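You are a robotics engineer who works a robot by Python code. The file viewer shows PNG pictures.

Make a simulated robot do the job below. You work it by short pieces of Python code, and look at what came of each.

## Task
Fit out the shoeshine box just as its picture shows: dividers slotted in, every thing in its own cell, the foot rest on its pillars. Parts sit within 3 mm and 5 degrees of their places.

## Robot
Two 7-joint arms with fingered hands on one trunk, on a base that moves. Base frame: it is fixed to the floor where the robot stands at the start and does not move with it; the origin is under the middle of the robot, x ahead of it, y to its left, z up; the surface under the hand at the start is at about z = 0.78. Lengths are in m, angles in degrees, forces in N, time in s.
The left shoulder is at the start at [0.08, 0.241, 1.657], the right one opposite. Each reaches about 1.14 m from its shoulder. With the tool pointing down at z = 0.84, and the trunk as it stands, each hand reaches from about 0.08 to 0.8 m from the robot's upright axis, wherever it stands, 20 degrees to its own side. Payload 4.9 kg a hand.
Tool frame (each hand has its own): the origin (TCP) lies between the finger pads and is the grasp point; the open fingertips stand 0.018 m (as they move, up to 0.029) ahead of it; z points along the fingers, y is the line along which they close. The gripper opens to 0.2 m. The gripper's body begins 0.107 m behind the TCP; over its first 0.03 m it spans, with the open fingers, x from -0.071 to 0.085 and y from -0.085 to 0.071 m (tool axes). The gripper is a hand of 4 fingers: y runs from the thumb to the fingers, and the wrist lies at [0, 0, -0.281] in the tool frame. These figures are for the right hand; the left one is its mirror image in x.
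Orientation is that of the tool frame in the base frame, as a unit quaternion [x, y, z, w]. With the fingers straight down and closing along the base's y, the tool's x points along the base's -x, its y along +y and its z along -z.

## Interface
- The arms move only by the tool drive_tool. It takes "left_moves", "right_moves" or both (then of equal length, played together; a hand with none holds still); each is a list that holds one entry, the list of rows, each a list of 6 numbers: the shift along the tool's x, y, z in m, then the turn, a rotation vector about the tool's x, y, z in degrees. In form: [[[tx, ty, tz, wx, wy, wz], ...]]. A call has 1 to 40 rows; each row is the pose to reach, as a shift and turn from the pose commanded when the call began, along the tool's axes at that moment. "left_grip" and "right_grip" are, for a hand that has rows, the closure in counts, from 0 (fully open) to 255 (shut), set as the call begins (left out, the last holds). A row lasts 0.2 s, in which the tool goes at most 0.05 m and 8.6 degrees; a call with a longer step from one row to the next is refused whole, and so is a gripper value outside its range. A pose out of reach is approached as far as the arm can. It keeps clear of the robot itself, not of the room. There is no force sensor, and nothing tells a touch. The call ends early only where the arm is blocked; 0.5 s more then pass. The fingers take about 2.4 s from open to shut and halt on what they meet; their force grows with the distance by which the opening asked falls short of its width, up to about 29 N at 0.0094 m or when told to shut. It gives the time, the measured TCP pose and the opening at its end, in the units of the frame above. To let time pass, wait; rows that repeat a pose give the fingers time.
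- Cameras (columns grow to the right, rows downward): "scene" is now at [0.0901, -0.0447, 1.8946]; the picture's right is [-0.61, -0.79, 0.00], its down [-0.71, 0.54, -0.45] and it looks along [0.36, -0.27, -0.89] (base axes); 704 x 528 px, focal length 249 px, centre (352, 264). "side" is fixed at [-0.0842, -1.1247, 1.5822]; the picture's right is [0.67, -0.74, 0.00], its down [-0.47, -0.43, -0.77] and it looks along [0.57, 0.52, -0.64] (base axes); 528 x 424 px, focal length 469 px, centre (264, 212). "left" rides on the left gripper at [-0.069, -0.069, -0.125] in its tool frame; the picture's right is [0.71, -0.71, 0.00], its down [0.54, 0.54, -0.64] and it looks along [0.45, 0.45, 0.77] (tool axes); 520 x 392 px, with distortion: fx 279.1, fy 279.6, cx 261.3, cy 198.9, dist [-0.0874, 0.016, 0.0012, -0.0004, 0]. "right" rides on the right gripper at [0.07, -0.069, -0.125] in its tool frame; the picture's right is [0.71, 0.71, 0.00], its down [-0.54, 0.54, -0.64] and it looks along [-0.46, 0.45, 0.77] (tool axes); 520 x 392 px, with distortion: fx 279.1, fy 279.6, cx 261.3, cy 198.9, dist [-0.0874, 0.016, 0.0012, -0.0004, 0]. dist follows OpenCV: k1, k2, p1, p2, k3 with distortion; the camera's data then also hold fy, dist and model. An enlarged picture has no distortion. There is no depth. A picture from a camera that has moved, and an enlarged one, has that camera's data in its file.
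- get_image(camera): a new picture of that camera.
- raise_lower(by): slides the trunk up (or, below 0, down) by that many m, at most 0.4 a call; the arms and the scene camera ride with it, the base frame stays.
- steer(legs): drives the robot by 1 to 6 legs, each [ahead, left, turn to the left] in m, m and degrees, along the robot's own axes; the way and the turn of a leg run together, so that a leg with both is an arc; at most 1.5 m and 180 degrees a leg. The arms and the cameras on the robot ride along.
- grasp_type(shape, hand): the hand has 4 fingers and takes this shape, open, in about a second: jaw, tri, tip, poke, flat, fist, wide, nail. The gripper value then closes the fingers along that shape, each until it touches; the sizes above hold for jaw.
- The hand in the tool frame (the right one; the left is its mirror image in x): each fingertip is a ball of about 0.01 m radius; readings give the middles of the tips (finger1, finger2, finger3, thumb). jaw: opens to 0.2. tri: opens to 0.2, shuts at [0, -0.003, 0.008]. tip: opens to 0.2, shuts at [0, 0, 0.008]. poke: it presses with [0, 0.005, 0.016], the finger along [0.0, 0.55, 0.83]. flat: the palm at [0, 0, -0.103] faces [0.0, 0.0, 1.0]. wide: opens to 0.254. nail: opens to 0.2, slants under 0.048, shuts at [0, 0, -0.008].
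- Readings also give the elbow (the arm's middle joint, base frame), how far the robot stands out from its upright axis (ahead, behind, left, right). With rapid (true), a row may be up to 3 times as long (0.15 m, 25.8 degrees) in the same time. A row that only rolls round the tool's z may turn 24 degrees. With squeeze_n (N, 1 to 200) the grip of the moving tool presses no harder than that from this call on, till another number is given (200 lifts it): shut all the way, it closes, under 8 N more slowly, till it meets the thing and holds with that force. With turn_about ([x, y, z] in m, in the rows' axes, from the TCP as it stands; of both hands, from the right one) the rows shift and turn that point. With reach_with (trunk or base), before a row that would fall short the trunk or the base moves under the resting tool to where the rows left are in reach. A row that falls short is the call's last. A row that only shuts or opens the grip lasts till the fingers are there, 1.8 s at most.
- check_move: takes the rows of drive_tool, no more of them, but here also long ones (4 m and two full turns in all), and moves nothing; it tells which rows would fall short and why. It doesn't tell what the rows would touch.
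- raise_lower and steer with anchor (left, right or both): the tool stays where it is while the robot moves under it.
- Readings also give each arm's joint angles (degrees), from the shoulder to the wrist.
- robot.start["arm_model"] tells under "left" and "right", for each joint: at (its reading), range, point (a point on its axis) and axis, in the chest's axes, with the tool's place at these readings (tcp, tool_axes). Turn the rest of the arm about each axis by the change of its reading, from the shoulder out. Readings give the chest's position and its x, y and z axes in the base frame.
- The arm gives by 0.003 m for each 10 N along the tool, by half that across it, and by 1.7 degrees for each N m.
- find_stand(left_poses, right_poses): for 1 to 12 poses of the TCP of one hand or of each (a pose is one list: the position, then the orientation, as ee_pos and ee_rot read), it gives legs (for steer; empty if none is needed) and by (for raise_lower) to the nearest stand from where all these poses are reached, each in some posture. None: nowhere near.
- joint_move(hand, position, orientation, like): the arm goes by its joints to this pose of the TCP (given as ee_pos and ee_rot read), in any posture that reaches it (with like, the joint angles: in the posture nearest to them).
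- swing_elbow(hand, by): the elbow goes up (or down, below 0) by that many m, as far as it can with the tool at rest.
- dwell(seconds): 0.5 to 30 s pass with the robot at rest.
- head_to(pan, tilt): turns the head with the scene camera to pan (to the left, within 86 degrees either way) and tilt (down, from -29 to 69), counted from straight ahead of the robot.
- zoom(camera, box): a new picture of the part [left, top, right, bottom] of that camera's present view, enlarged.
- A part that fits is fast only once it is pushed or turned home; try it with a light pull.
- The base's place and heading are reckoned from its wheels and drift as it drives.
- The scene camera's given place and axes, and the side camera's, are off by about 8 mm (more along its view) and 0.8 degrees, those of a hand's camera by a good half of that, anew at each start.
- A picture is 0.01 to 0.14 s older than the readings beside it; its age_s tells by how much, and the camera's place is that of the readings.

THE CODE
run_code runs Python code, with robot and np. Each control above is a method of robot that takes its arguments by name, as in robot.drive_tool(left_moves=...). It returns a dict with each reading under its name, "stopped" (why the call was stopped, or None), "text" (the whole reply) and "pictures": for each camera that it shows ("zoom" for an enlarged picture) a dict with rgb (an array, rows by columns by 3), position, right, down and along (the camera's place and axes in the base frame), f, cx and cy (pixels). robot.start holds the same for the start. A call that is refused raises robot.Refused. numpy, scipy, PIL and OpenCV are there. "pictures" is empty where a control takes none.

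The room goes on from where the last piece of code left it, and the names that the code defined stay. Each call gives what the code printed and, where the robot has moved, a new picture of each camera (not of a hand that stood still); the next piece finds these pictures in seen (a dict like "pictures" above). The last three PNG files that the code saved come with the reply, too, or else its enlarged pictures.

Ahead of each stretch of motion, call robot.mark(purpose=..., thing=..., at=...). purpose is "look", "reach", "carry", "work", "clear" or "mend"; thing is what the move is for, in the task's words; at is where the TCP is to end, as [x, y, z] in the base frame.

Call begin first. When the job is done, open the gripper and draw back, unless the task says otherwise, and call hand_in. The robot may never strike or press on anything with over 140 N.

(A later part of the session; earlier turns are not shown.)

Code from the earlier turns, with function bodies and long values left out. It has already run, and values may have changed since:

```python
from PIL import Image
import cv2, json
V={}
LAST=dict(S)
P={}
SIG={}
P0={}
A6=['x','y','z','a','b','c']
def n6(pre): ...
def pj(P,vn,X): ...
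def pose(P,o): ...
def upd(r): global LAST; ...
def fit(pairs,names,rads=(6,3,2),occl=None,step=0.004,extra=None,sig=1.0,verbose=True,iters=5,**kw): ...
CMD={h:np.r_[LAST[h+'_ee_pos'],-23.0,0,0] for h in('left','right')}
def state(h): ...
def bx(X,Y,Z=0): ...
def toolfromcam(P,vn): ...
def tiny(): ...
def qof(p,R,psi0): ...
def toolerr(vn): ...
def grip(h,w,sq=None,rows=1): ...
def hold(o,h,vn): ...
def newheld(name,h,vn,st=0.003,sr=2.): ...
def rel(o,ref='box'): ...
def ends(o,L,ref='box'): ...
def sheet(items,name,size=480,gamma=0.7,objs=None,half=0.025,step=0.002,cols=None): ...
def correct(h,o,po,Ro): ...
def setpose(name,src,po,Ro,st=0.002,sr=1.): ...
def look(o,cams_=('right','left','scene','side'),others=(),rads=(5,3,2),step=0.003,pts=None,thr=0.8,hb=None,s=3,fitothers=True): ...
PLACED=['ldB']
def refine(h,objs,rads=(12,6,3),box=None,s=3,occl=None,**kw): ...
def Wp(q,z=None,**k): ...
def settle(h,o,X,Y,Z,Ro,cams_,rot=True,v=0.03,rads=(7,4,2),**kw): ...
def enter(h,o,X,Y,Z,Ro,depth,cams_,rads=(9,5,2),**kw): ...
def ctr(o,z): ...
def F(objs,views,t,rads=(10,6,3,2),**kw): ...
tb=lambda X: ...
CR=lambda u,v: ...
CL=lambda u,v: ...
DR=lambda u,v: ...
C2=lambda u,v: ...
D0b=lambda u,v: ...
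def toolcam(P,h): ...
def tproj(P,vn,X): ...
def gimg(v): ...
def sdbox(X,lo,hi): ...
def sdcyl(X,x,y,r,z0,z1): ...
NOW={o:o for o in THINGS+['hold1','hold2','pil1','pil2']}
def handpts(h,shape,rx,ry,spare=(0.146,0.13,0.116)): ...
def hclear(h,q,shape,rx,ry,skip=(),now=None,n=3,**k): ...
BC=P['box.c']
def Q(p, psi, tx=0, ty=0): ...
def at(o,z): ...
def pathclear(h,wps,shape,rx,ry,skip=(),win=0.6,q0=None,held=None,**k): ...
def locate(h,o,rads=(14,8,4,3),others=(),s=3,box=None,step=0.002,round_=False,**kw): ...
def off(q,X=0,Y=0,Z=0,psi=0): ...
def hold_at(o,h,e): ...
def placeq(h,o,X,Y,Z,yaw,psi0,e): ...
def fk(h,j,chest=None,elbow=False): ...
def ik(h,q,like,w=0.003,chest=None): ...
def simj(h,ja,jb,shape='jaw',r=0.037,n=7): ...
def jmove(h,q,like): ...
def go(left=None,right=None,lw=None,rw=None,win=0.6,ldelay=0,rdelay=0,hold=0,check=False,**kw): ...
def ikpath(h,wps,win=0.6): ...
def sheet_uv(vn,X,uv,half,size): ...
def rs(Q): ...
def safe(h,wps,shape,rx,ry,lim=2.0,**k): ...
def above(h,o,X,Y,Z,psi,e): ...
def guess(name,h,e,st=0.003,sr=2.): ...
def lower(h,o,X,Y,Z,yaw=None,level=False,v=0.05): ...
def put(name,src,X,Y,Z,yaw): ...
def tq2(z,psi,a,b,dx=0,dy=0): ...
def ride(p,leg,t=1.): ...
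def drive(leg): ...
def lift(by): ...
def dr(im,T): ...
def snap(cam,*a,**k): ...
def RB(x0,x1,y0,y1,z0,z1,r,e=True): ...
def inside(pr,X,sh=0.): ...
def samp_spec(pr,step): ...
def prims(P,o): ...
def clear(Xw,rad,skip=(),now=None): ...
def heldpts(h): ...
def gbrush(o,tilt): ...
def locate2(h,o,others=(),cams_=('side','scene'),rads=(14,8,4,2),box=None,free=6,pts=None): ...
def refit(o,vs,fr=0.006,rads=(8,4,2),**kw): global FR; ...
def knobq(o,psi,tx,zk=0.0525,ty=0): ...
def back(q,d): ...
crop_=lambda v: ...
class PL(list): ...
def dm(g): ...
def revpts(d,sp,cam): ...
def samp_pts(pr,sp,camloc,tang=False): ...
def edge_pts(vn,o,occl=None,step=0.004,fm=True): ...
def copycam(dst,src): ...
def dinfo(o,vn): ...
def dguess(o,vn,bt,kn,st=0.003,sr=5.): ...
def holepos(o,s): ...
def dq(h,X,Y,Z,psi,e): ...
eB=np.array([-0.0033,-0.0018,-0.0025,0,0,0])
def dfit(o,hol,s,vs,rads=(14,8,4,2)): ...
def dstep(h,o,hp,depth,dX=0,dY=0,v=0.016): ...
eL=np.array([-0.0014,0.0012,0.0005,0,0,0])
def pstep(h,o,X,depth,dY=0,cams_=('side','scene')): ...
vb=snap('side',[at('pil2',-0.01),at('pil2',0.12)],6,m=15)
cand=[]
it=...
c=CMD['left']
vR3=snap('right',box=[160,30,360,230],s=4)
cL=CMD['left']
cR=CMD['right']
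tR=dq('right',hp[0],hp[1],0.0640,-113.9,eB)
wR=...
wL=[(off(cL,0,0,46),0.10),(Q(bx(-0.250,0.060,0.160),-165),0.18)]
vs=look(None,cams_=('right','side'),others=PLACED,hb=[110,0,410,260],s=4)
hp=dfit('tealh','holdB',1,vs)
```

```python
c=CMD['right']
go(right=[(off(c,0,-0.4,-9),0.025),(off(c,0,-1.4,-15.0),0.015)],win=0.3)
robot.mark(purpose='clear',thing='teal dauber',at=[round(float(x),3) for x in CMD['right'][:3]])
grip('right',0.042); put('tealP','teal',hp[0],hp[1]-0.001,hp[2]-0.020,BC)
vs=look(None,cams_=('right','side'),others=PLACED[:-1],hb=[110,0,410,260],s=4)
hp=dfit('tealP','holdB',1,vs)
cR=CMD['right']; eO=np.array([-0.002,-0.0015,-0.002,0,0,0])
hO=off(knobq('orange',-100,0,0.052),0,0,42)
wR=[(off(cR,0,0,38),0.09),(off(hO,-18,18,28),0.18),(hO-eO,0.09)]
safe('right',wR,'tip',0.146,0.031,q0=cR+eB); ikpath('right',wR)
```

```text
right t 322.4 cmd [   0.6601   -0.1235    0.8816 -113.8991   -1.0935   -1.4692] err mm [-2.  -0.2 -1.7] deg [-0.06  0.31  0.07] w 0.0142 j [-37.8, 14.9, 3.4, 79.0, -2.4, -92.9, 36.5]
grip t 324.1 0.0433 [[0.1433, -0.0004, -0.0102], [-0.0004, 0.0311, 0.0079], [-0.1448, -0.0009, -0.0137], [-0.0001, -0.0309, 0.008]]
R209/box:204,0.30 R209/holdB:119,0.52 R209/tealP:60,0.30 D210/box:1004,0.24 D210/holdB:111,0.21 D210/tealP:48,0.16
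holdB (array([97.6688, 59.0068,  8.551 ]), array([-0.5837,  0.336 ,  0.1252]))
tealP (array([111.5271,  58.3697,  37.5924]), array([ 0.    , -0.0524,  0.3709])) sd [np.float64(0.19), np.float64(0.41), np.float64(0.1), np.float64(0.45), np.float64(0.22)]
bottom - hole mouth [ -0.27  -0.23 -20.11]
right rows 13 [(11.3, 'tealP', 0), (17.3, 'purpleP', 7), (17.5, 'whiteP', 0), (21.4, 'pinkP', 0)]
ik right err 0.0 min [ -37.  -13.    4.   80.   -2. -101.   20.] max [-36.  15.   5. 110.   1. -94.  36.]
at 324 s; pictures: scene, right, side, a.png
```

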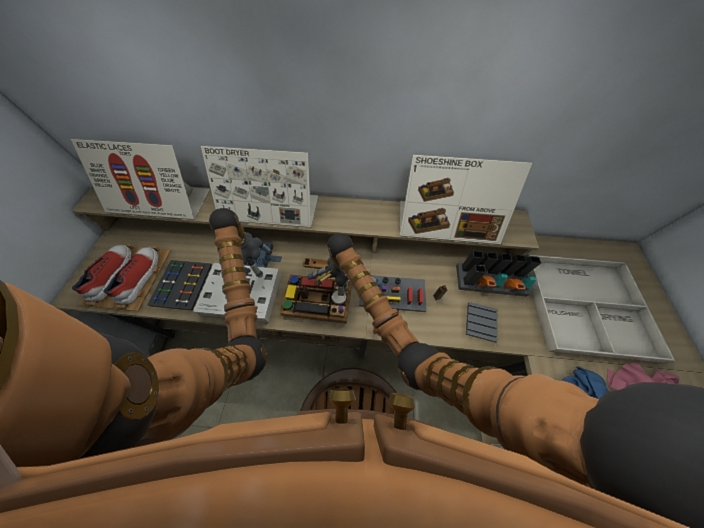

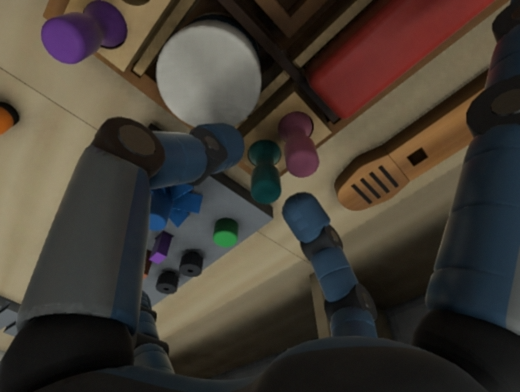

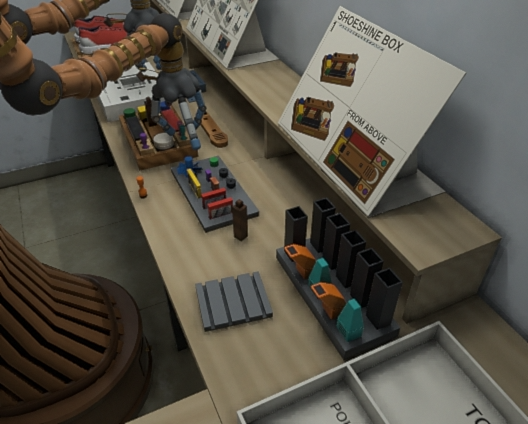

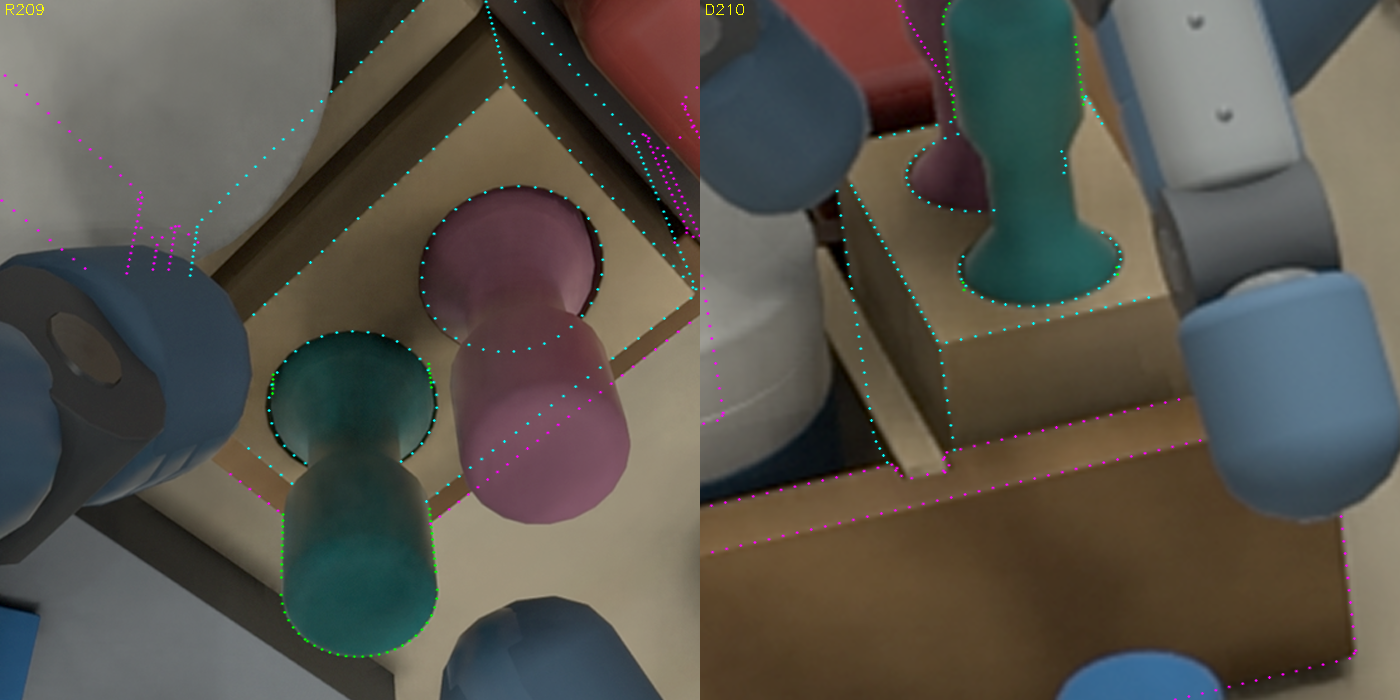

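```python
robot.mark(purpose='reach',thing='orange dauber',at=[round(float(x),3) for x in at('orange',0.06)])
go(right=wR)
vO,eO=locate2('right','orange',cams_=('side','scene'),free=3,box=[110,0,410,260]); sO=locate2.vs
sheet([(v,at('orange',0.03)) for v in sO],'a.png',objs=['orange'],half=0.05,size=500)
eO[3:]=0; gO=knobq('orange',-100,0,0.052)
safe('right',[(gO,0.05)],'tip',0.146,0.031,q0=CMD['right']+eO); print(hclear('right',gO,'tip',0.146,0.014,skip=['orange']))
```

```text
right t 327.3 cmd [   0.4469   -0.1953    0.8846 -100.        0.        0.    ] err mm [-1.9 -2.1 -1. ] deg [-0.06  0.25  0.51] w 0.0431 j [-35.0, -13.4, 3.7, 110.8, 0.9, -97.5, 19.5]
R211/orange:121,0.29 D212/orange:125,0.27 C213/orange:24,0.16
R211 moved [-0.4 -0.7 -0.4  0.   0.   0. ] tool err [-3.26 -3.62 -0.19  0.18  0.06  0.14]
right rows 8 [(11.9, 'orange', 4), (36.3, 'box', 7), (41.5, 'table', 7), (53.1, 'holdF', 7)]
[(np.float64(36.3), 'box'), (np.float64(41.5), 'table'), (np.float64(53.1), 'holdF')]
at 327 s; pictures: scene, right, side, a.png
```

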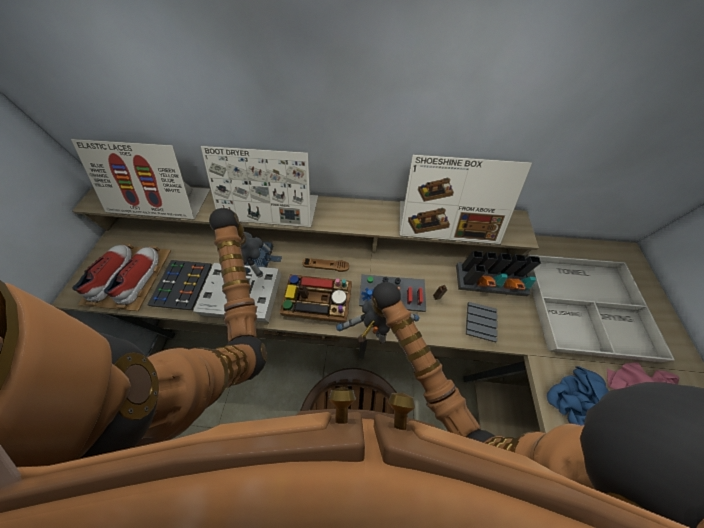

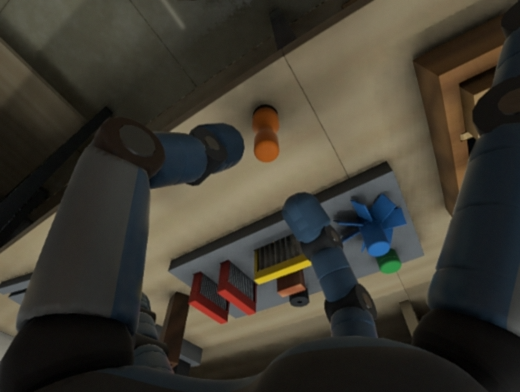

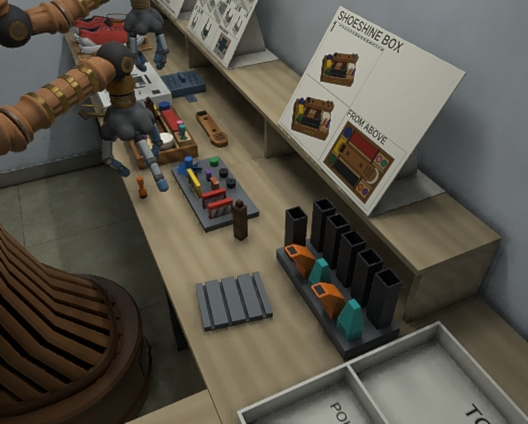

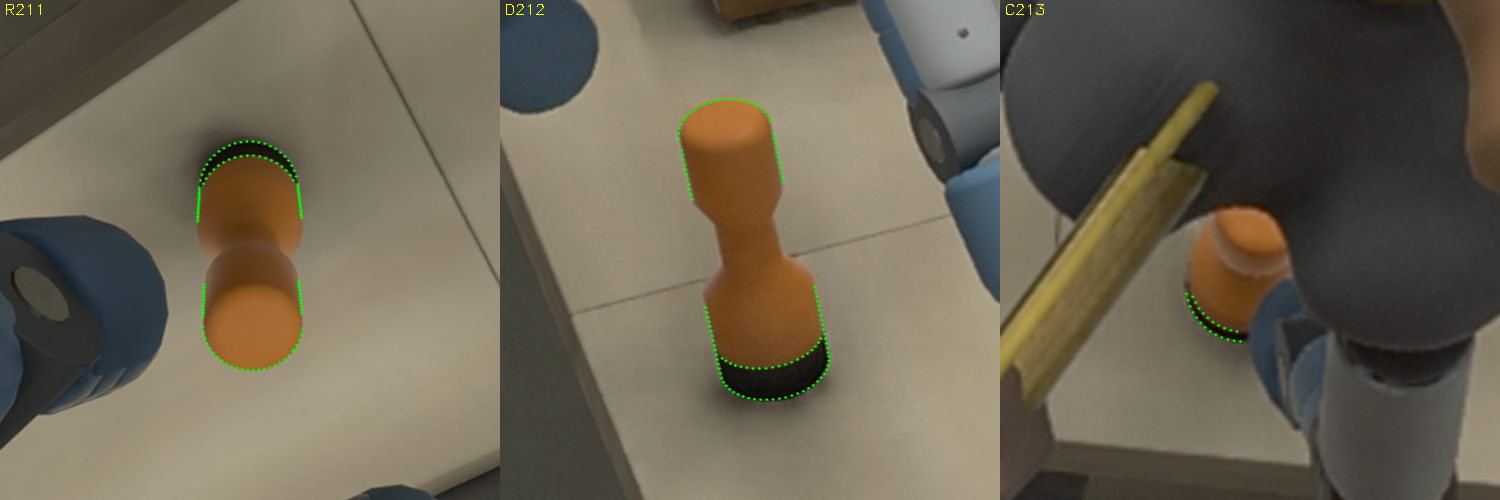

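```python
go(right=[(gO-eO-[-0.0002,0.0003,-0.001,0,0,0],0.05)],win=0.4)
vO,eO=locate2('right','orange',cams_=('side',),free=3,box=[160,30,360,230]); p,R=toolfromcam(P,vO); kk=((at('orange',0.052)-p)@R*1000); print('knob',kk.round(1))
if abs(kk[0]-0.4)<1.3 and abs(kk[1])<2:
    grip('right',0,sq=7)
    vR2=snap('right',box=[160,30,360,230],s=4); copycam(vR2,vO)
    setpose('orangeh','orange',*pose(P,'orange'),0.002,4.); SIG['orangeh.c']=0.01; fit([(vR2,'orangeh')],n6('orangeh'),rads=(14,8,4,2),step=0.002); dinfo('orangeh',vR2)
    sheet([(vR2,at('orange',0.03))],'a.png',objs=['orangeh'],half=0.05,size=500)
else: tiny()
```

```text
right t 329.0 cmd [   0.4479   -0.1942    0.8418 -100.        0.        0.    ] err mm [-1.8 -1.7 -1.3] deg [0.03 0.32 0.34] w 0.0431 j [-34.8, -13.0, 3.2, 104.5, 0.8, -91.6, 19.7]
R214/orange:121,0.28 D215/orange:123,0.24
R214 moved [ 0.1  0.2 -0.2  0.   0.   0. ] tool err [-3.05 -2.98 -1.13  0.1  -0.04  0.18]
knob [-0.1 -0.2  7.6]
grip t 330.9 0.0148 [[0.1345, 0.0004, -0.0036], [-0.0002, 0.0139, 0.0068], [-0.136, -0.0002, -0.0054], [-0.0002, -0.0144, 0.0069]]
R216/orangeh:95,0.20
orangeh bottom in tool [-0.1  0.2 58. ] axis [-0.2 -0.6] knob [-0.3 -0.3  6.5]
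at 331 s; pictures: scene, right, side, a.png
```

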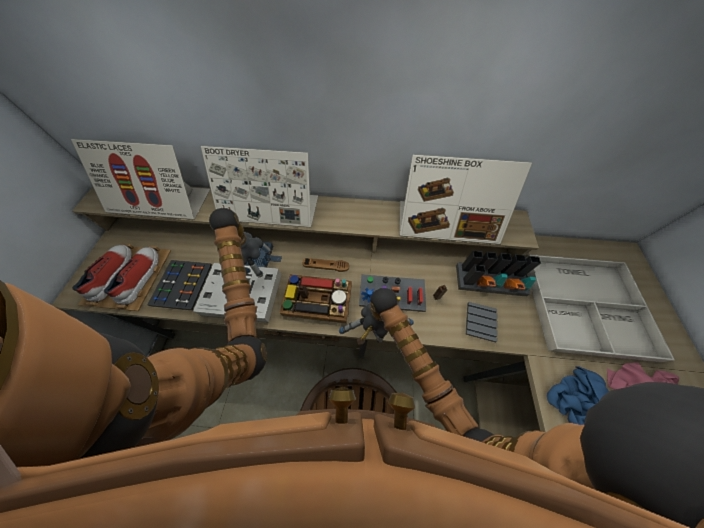

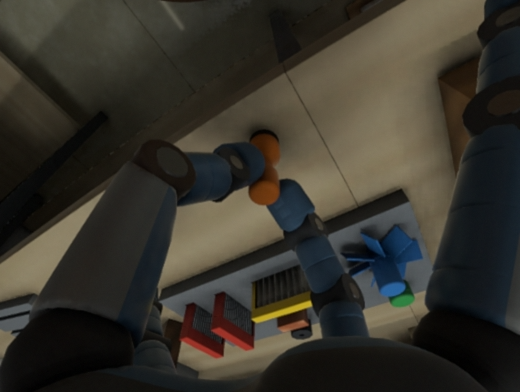

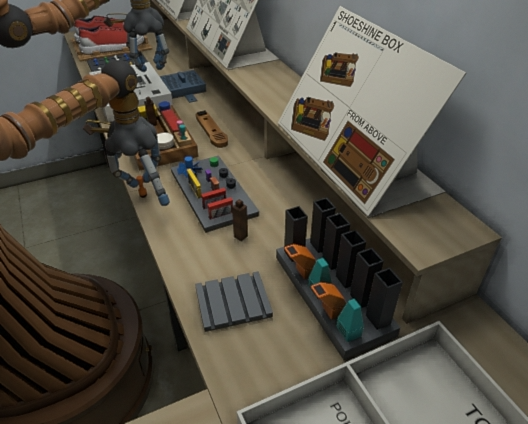

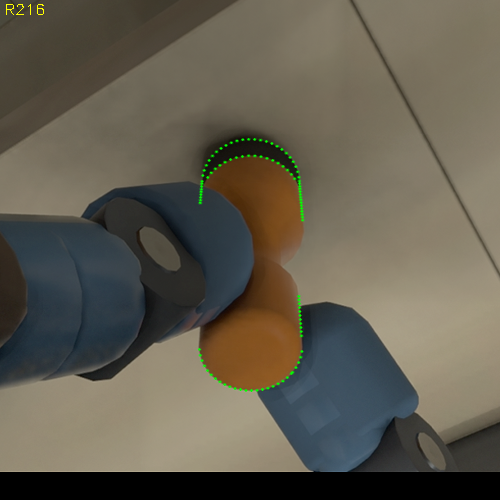

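```python
hold('orangeh','right',vR2); NOW.pop('orange')
hp=holepos('holdF',-1); cR=CMD['right']; eB=np.array([-0.003,-0.0018,-0.002,0,0,0])
tR=dq('right',hp[0],hp[1],0.0640,-113.9,eB)
wR=[(off(cR,-10,0,60),0.11),(off(tR,70,-48,14,6),0.16),(off(tR,6,-32,13),0.14),(off(tR,0,-3,9),0.08),(tR,0.05)]
safe('right',wR,'tip',0.13,0.015,held=heldpts('right'),spare=(0.135,0.116),q0=cR+eO,skip=['table']); ikpath('right',wR)
robot.mark(purpose='carry',thing='orange dauber',at=[round(float(x),3) for x in tR[:3]])
go(right=wR,squeeze_n=12)
guess('orangeh','right',eB,0.003,5.); SIG['orangeh.c']=0.01
vs=look(None,cams_=('right','side'),others=PLACED,hb=[110,0,410,260],s=4)
hp=dfit('orangeh','holdF',-1,vs); dinfo('orangeh',vs[0]); print(toolerr(vs[0]))
```

```text
right rows 15 [(8.1, 'holdF', 14), (9.4, 'purpleP', 9), (14.5, 'blackP', 14), (19.2, 'whiteP', 14)]
ik right err 0.0 min [ -41.  -13.   -5.   92.    0. -103.   20.] max [-35.   7.   3. 110.   1. -93.  48.]
right t 334.4 cmd [   0.5664   -0.0529    0.9061 -113.9       0.0184    0.6079] err mm [-3.4  0.  -1.7] deg [-0.17  0.25  0.33] w 0.0137 j [-38.3, 7.0, -6.9, 92.7, 0.9, -100.3, 47.3]
R217/box:466,0.29 R217/holdF:108,0.42 R217/orangeh:98,0.25 D218/box:923,0.24 D218/holdF:113,0.12 D218/orangeh:40,0.28
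holdF (array([ 99.3459, -57.2239,   8.5469]), array([0.1621, 0.0457, 0.2447]))
orangeh (array([ 85.9333, -56.7402,  65.8685]), array([103.7365,   1.0486,  -0.42  ])) sd [np.float64(0.05), np.float64(0.07), np.float64(0.12), np.float64(0.1), np.float64(0.08)]
bottom - hole mouth [0.33 0.56 8.07]
orangeh bottom in tool [ 0.1  0.6 56.7] axis [-0.1 -1.6] knob [ 0.  -0.9  5.3]
[-0.0032 -0.002  -0.0014  0.1283 -0.2786  0.1377]
at 334 s; pictures: scene, right, side, a.png
```

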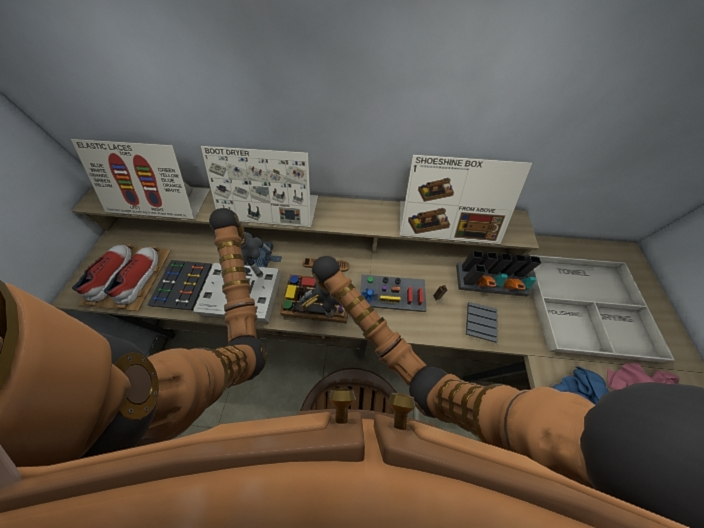

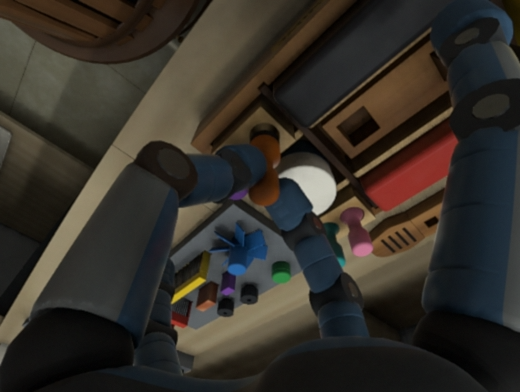

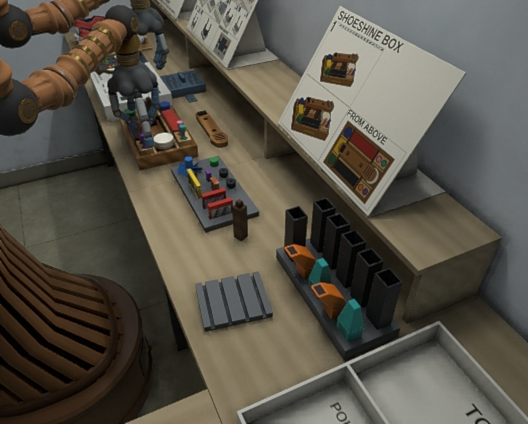

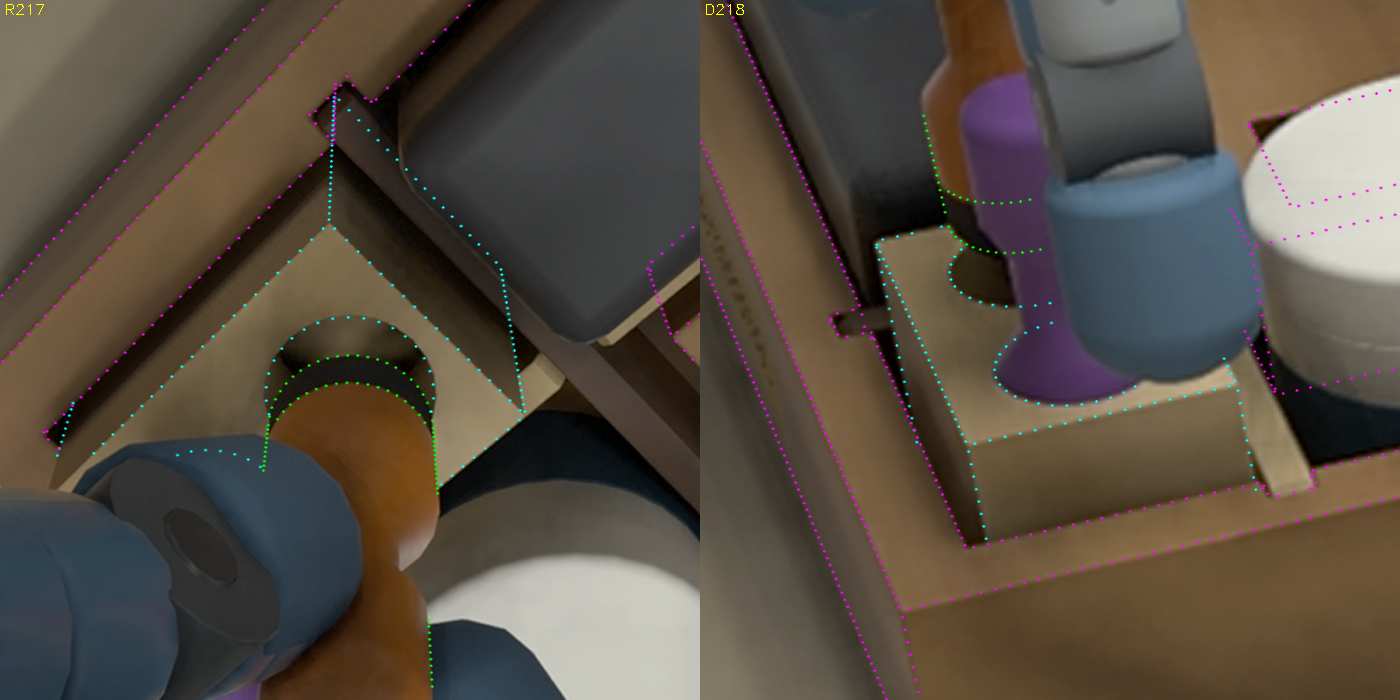

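```python
dstep('right','orangeh',hp,0.005,dX=-0.45,dY=-0.1)
vs=look(None,cams_=('right','side'),others=PLACED,hb=[110,0,410,260],s=4)
hp=dfit('orangeh','holdF',-1,vs); dinfo('orangeh',vs[0]); print(toolerr(vs[0]))
```

```text
corr [ 0.51  0.15 -1.99  0.    0.82  0.78]
right t 336.0 cmd [   0.5669   -0.0528    0.893  -113.8958    0.8359    1.3918] err mm [-2.5 -0.2 -0.9] deg [-0.08  0.19  0.39] w 0.0118 j [-38.0, 7.1, -6.6, 90.7, 2.1, -98.7, 46.8]
R219/box:457,0.26 R219/holdF:92,0.34 R219/orangeh:79,0.33 D220/box:896,0.27 D220/holdF:89,0.13 D220/orangeh:32,0.31
holdF (array([ 99.3914, -57.263 ,   8.5601]), array([0.0887, 0.0416, 0.2064]))
orangeh (array([ 84.703 , -57.4489,  51.9192]), array([103.7367,  -1.2427,   0.1955])) sd [np.float64(0.06), np.float64(0.09), np.float64(0.13), np.float64(0.13), np.float64(0.1)]
bottom - hole mouth [-0.9  -0.15 -5.88]
orangeh bottom in tool [ 0.4  0.3 57.4] axis [-0.1 -0.3] knob [ 0.3 -0.   5.9]
[-0.003  -0.0021 -0.0016  0.1462 -0.1495  0.0182]
at 336 s; pictures: scene, right, side, a.png
```

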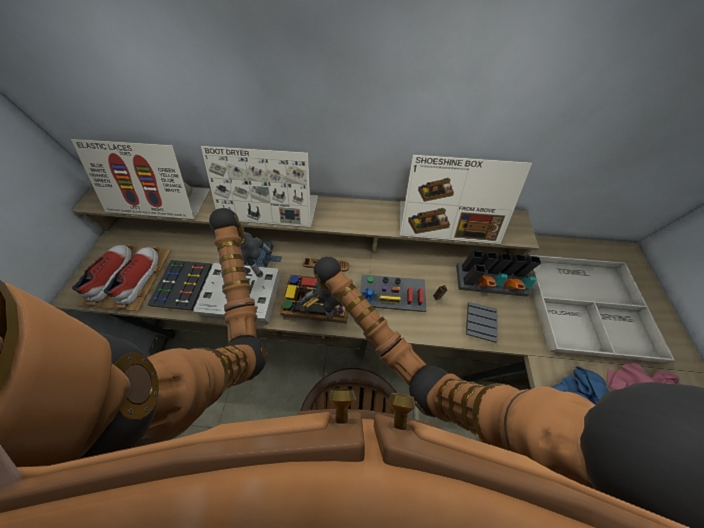

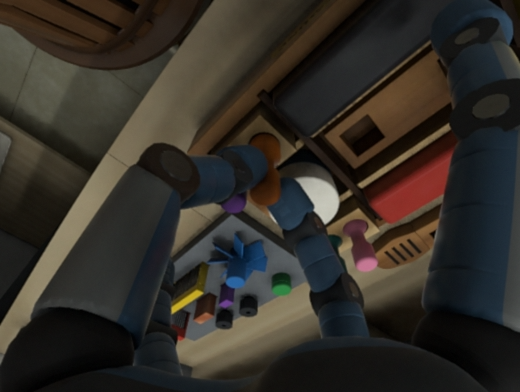

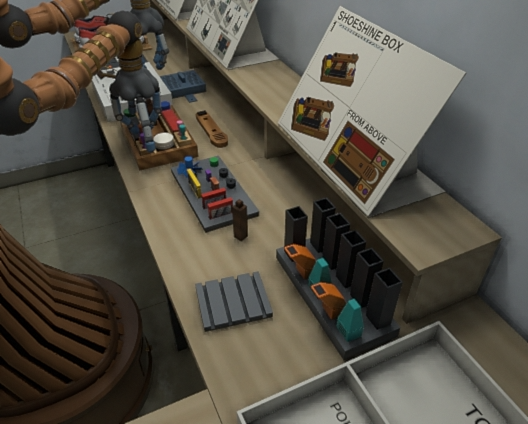

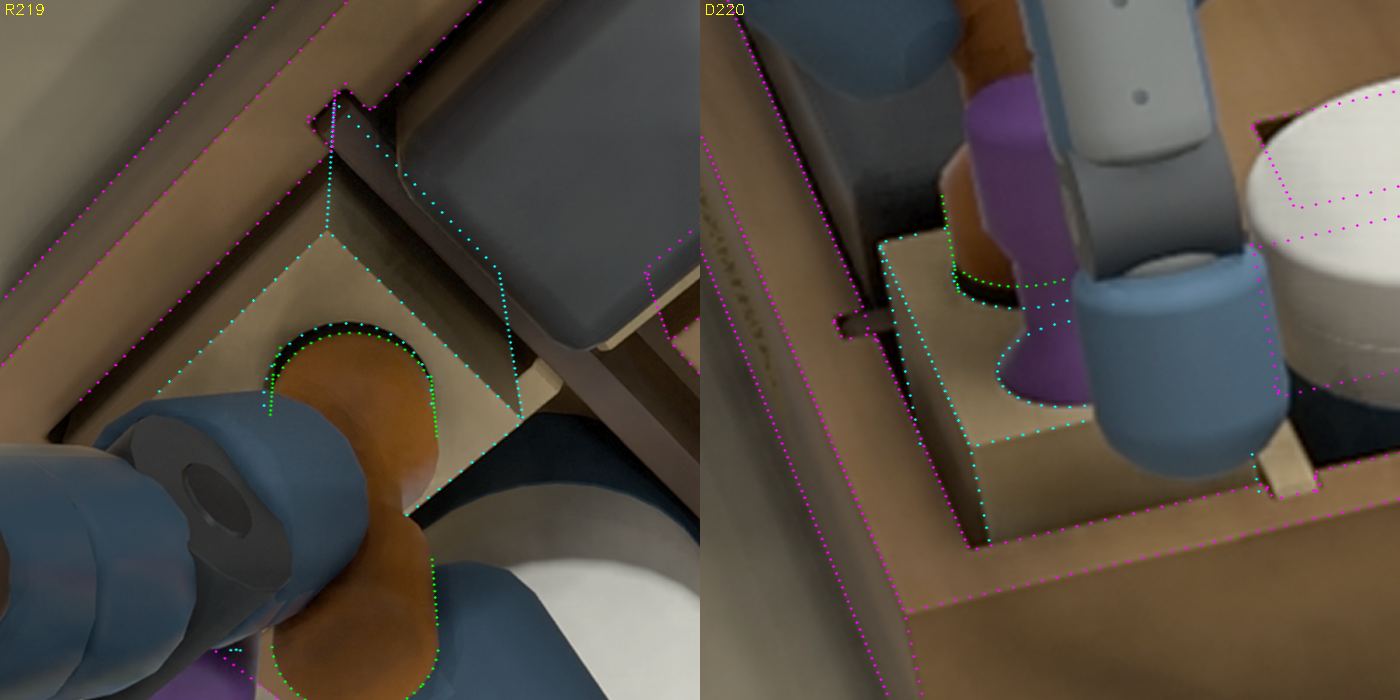

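```python
c=CMD['right']
go(right=[(off(c,-0.2,-1.0,-8),0.025),(off(c,-0.8,-1.8,-14.0),0.015)],win=0.3)
robot.mark(purpose='clear',thing='orange dauber',at=[round(float(x),3) for x in CMD['right'][:3]])
grip('right',0.042); put('orangeP','orange',hp[0],hp[1]-0.0005,hp[2]-0.020,BC)
vs=look(None,cams_=('right','side'),others=PLACED[:-1],hb=[110,0,410,260],s=4)
hp=dfit('orangeP','holdF',-1,vs)
j0=np.array(LAST['right_joint angles'])
for psi in(P['pil2.c'],P['pil2.c']-90,P['pil2.c']+90):
    q=Q(at('pil2',0.092),psi); print(psi,hclear('right',q,'jaw',0.036,0.036),hclear('right',off(q,0,0,55),'jaw',0.11,0.11),hclear('right',off(q,0,0,55),'tip',0.146,0.03),ik('right',q,j0,0.05)[0].round())
for psi in(-113.9,-23.9):
    q=Q(bx(0.0319,0,0.014+0.092),psi); print(psi,hclear('right',q,'jaw',0.021,0.021),hclear('right',q,'jaw',0.032,0.032),ik('right',q,j0,0.05)[0].round())
```

```text
right t 337.3 cmd [   0.5656   -0.0513    0.879  -113.8958    0.8359    1.3918] err mm [-3.1  0.  -1.2] deg [-0.08  0.19  0.39] w 0.0114 j [-38.1, 7.0, -6.8, 88.9, 2.0, -96.8, 47.0]
grip t 339.0 0.0421 [[0.1454, -0.0009, -0.0131], [0.0003, 0.0304, 0.0084], [-0.1466, -0.0004, -0.0133], [0.0004, -0.0306, 0.008]]
R221/box:429,0.32 R221/holdF:93,0.57 R221/orangeP:55,0.35 D222/box:758,0.30 D222/holdF:86,0.50 D222/orangeP:28,0.18
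holdF (array([ 99.0028, -57.8387,   8.5519]), array([0.6789, 0.0742, 0.2061]))
orangeP (array([ 84.3545, -59.2442,  37.6844]), array([-0.    ,  0.2003, -0.0311])) sd [np.float64(0.32), np.float64(0.63), np.float64(0.11), np.float64(0.68), np.float64(0.34)]
bottom - hole mouth [ -0.85  -1.14 -20.12]
-88.87009921223985 [(np.float64(13.3), 'pil2'), (np.float64(40.6), 'redf'), (np.float64(50.0), 'tube0')] [(np.float64(11.2), 'tube0'), (np.float64(66.4), 'nozz'), (np.float64(71.1), 'tubes')] [(np.float64(-6.6), 'tube0'), (np.float64(26.2), 'pil2'), (np.float64(47.8), 'nozz')] [ -5.   4.  17.  91.  -1. -95. -35.]
-178.87009921223984 [(np.float64(13.3), 'pil2'), (np.float64(40.6), 'redf'), (np.float64(50.0), 'tube0')] [(np.float64(11.2), 'tube0'), (np.float64(66.4), 'nozz'), (np.float64(71.1), 'tubes')] [(np.float64(26.2), 'pil2'), (np.float64(45.5), 'shelf'), (np.float64(50.4), 'card0')] [ -8.   4.  21.  91.  -1. -95.  55.]
1.1299007877601497 [(np.float64(13.3), 'pil2'), (np.float64(40.6), 'redf'), (np.float64(50.0), 'tube0')] [(np.float64(11.2), 'tube0'), (np.float64(66.4), 'nozz'), (np.float64(71.1), 'tubes')] [(np.float64(26.2), 'pil2'), (np.float64(45.5), 'shelf'), (np.float64(50.4), 'card0')] [  -2.    4.   14.   91.   -1.  -95. -125.]
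-113.9 [(np.float64(16.3), 'pilL'), (np.float64(27.9), 'whiteP'), (np.float64(32.4), 'blackP')] [(np.float64(12.0), 'pilL'), (np.float64(24.8), 'whiteP'), (np.float64(28.8), 'blackP')] [-39.  17.  -7.  77.   2. -94.  47.]
-23.9 [(np.float64(16.3), 'pilL'), (np.float64(27.9), 'whiteP'), (np.float64(32.4), 'blackP')] [(np.float64(12.0), 'pilL'), (np.float64(24.8), 'whiteP'), (np.float64(28.8), 'blackP')] [-29.  18. -20.  77.   6. -94. -40.]
at 339 s; pictures: scene, right, side, a.png
```

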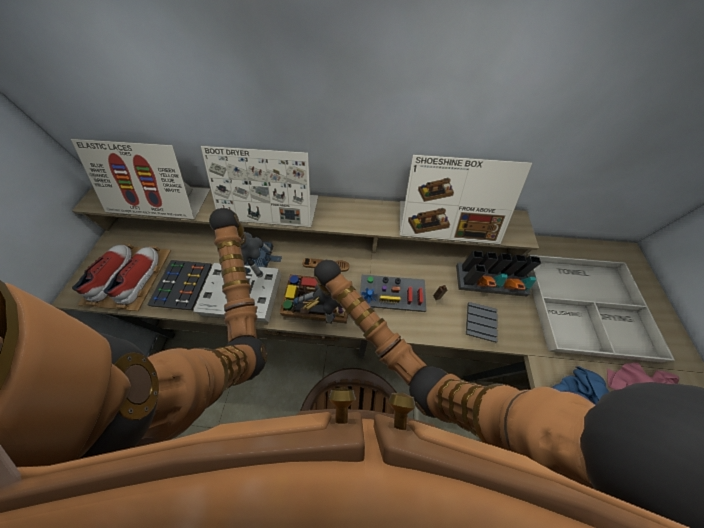

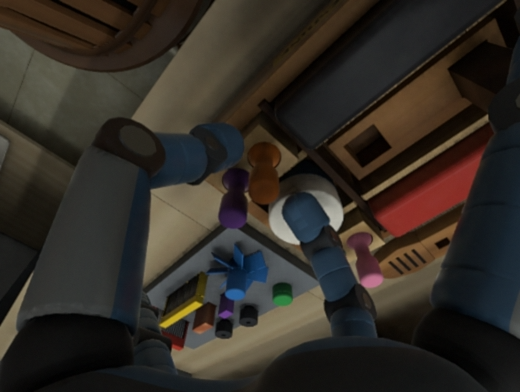

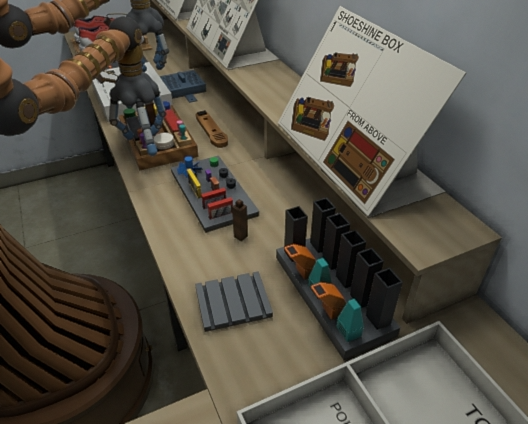

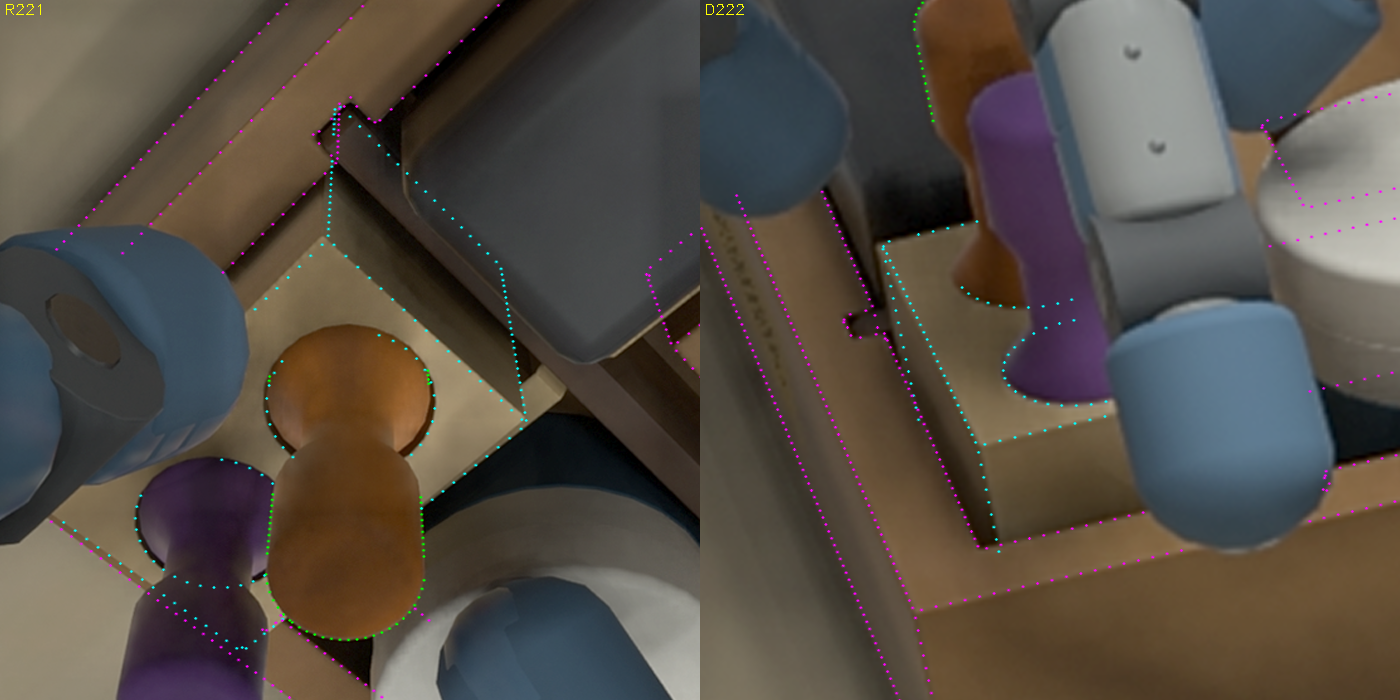

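```python
cR=CMD['right']; eP=np.array([-0.001,-0.001,-0.001,0,0,0])
hP=off(Q(at('pil2',0.146),-108),-6,-6)
wR=[(off(cR,0,0,42),0.09),(hP-eP,0.22)]
safe('right',wR,'tip',0.146,0.031,q0=cR+eB); ikpath('right',wR); print(hclear('right',hP,'jaw',0.11,0.11),hclear('right',hP,'tip',0.146,0.11))
robot.mark(purpose='reach',thing='second pillar',at=[round(float(x),3) for x in at('pil2',0.092)])
go(right=wR)
r=upd(robot.grasp_type(shape='jaw',hand='right')); print(r['right_fingertips']); state('right')
vP,eP=locate2('right','pil2',cams_=('side',),box=[110,0,410,260]); sP=locate2.vs
sheet([(v,at('pil2',0.06)) for v in sP],'a.png',objs=['pil2'],half=0.07,size=560)
vs=look(None,cams_=('scene',),others=PLACED); vC3=vs[0]
for o in('holdF','holdB'):
    for k,sg in zip(A6,(0.003,0.003,0.0002,0.05,0.05,3.)): P0[o+'.'+k]=P[o+'.'+k]; SIG[o+'.'+k]=sg
    fit([(vC3,'box'),(vC3,o)],n6('v_'+vC3)+n6(o),rads=(7,4,2),occl=look.occ,step=0.002); print(o,rel(o))
sheet([(vC3,bx(0,0,0.04))],'b.png',objs=['holdF']+[o for o in look.occ if o!='holdF'],half=0.16,size=1100)
```

```text
right rows 16 [(10.4, 'orangeP', 1), (15.7, 'whiteP', 0), (21.0, 'purpleP', 3), (21.3, 'blackP', 0)]
ik right err 0.0 min [ -38.   -1.   -6.   90.   -1. -104.  -15.] max [ -9.   7.  20. 105.   2. -98.  47.]
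[(np.float64(46.9), 'tube0'), (np.float64(70.9), 'redf'), (np.float64(74.0), 'nozz')] [(np.float64(42.4), 'tube0'), (np.float64(55.2), 'nozz'), (np.float64(71.9), 'redf')]
right t 343.3 cmd [   0.505    -0.5009    0.9281 -108.        0.        0.    ] err mm [-0.1  0.4 -2.8] deg [-0.11  0.35  0.18] w 0.0422 j [-7.5, 3.2, 18.2, 100.3, -1.3, -103.4, -14.7]
[[0.1106, 0.0002, 0.0073], [-0.0004, 0.1084, 0.0089], [-0.1081, 0.0003, 0.0098], [0.0, -0.1085, 0.0094]]
right t 344.2 cmd [   0.505    -0.5009    0.9281 -108.        0.        0.    ] err mm [-0.2  0.4 -2.8] deg [-0.11  0.35  0.18] w 0.1895 j [-7.5, 3.2, 18.2, 100.3, -1.2, -103.4, -14.7]
R223/pil2:261,0.18 D224/pil2:188,0.44
R223 moved [ 0.2  0.2 -0.3 -0.   0.   0.3] tool err [-2.74 -1.28 -2.33 -0.08 -0.01  0.32]
C225/box:1384,0.20 C225/holdF:178,0.15
holdF (array([ 98.7588, -58.1196,   8.5618]), array([2.0467, 0.0761, 0.2082]))
C225/box:1385,0.20 C225/holdB:191,0.20
holdB (array([97.7483, 59.0363,  8.5598]), array([-0.2924,  0.3383,  0.1336]))
at 344 s; pictures: scene, right, side, a.png, b.png
```

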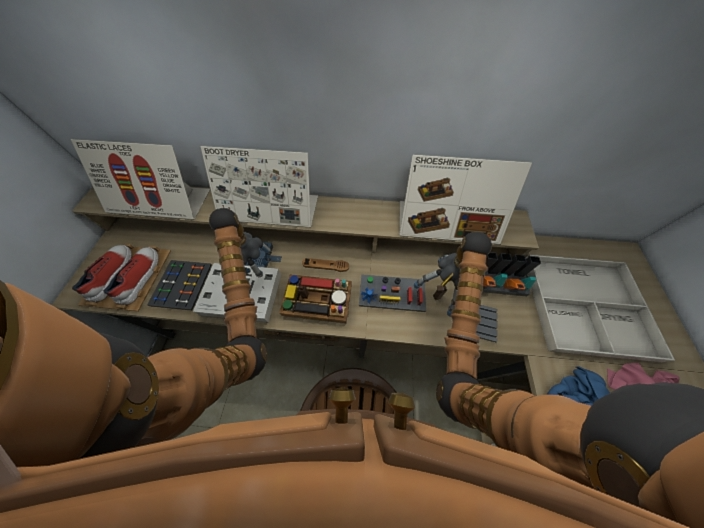

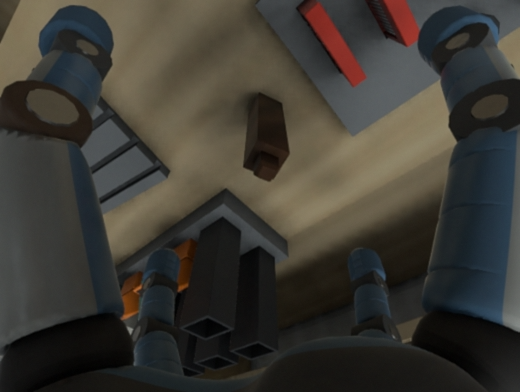

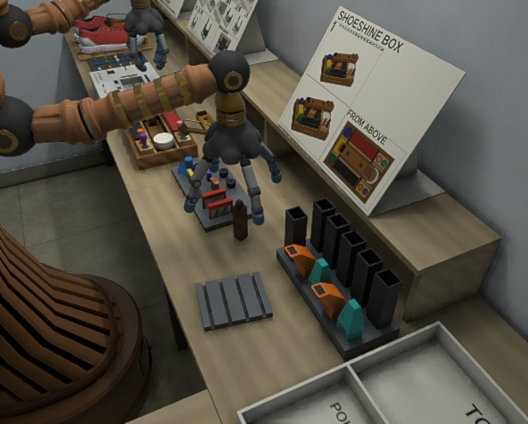

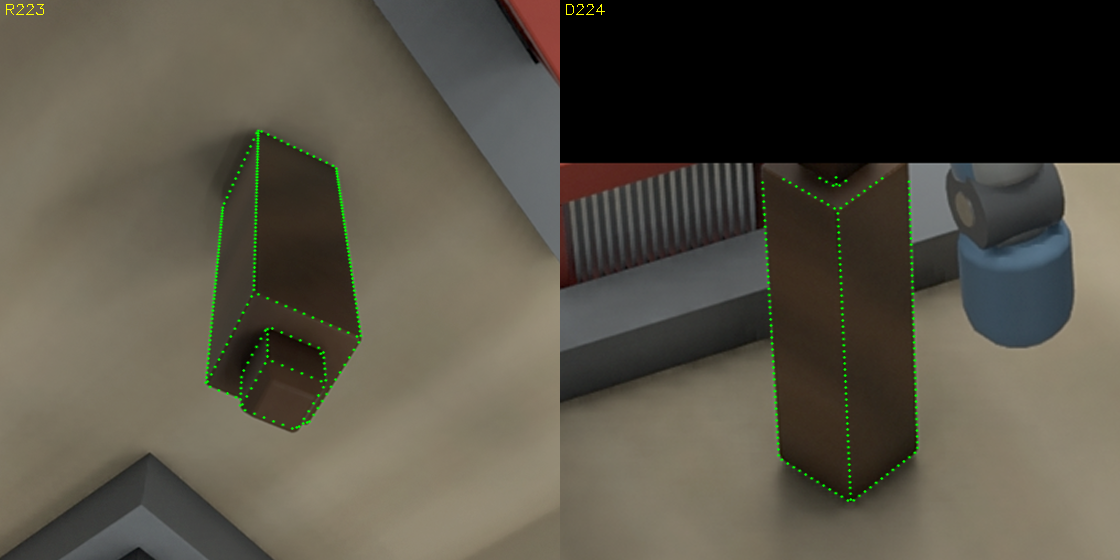

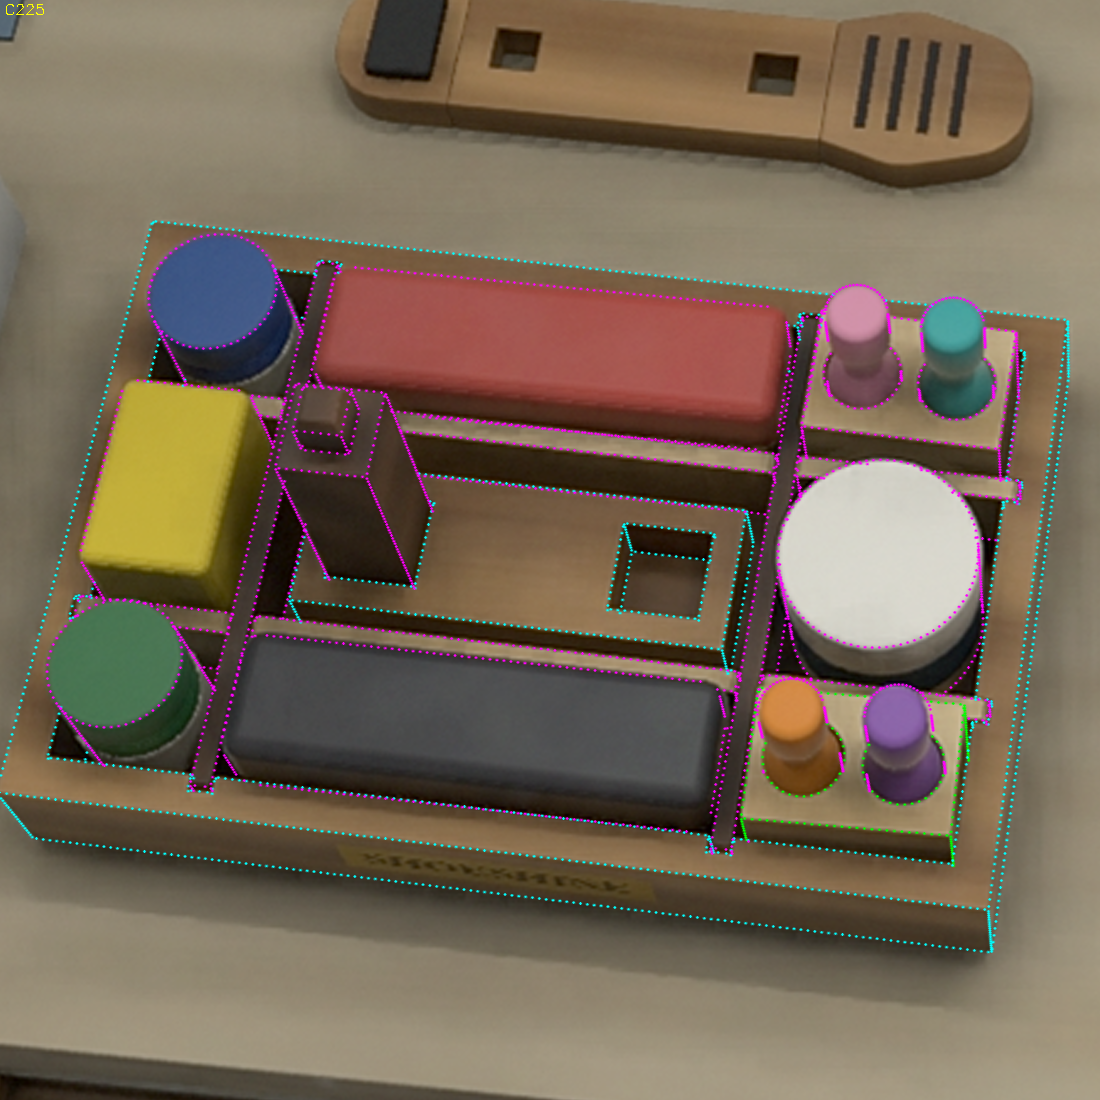

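```python
eP[4:]=0; gP=Q(at('pil2',0.093),P['pil2.c'])
m=off(gP,0,0,30,-7)
wR=[(m-eP,0.03,14),(gP-eP,0.035)]
print(pathclear('right',[(m,0.03,14)],'jaw',0.11,0.11,q0=CMD['right']+eP),pathclear('right',[(gP,0.03)],'jaw',0.036,0.036,q0=m),pathclear('right',[(gP,0.03)],'jaw',0.08,0.08,q0=m))
go(right=wR,rw=0.048,win=0.5)
vP,eP=locate2('right','pil2',cams_=('side',),box=[110,0,410,260],pts=[at('pil2',-0.02),at('pil2',0.13)]); sP=locate2.vs
p,R=toolfromcam(P,vP); print('pil',((at('pil2',0.085)-p)@R*1000).round(1),P['pil2.c']-qof(p,R,-90)[3])
sheet([(v,at('pil2',0.06)) for v in sP],'a.png',objs=['pil2'],half=0.07,size=560)
z=robot.zoom(camera='side',box=[295,115,405,205])['pictures']['zoom']['rgb']; z2=robot.zoom(camera='side',box=[280,85,350,145])['pictures']['zoom']['rgb']
Image.fromarray(np.hstack([cv2.resize(z,(900,736)),cv2.resize(z2,(860,736))])).save('b.png')
```

```text
(8, [(18.7, 'tube0', 7), (47.9, 'redf', 7), (60.2, 'nozz', 7), (74.5, 'yfin', 7)]) (8, [(13.3, 'pil2', 3), (41.0, 'redf', 7), (50.1, 'tube0', 7), (60.4, 'gtray', 7)]) (8, [(18.0, 'redf', 7), (32.6, 'tube0', 7), (52.3, 'ttray', 7), (57.2, 'pil2', 3)])
right t 347.2 cmd [  0.51    -0.5084   0.8764 -88.5179   0.       0.    ] err mm [-1.9 -0.8 -1.7] deg [-0.09  0.57  0.14] w 0.0505 j [-6.1, 4.0, 17.5, 92.3, -1.5, -96.4, -34.8]
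R226/pil2:190,0.25 D227/pil2:216,0.41
R226 moved [ 0.2  0.1 -0.  -0.   0.  -1.3] tool err [-2.84 -1.35 -1.85  0.02 -0.05  0.45]
pil [0.1 0.4 8.5] -1.4504648439329486
at 347 s; pictures: scene, right, side, a.png, b.png
```

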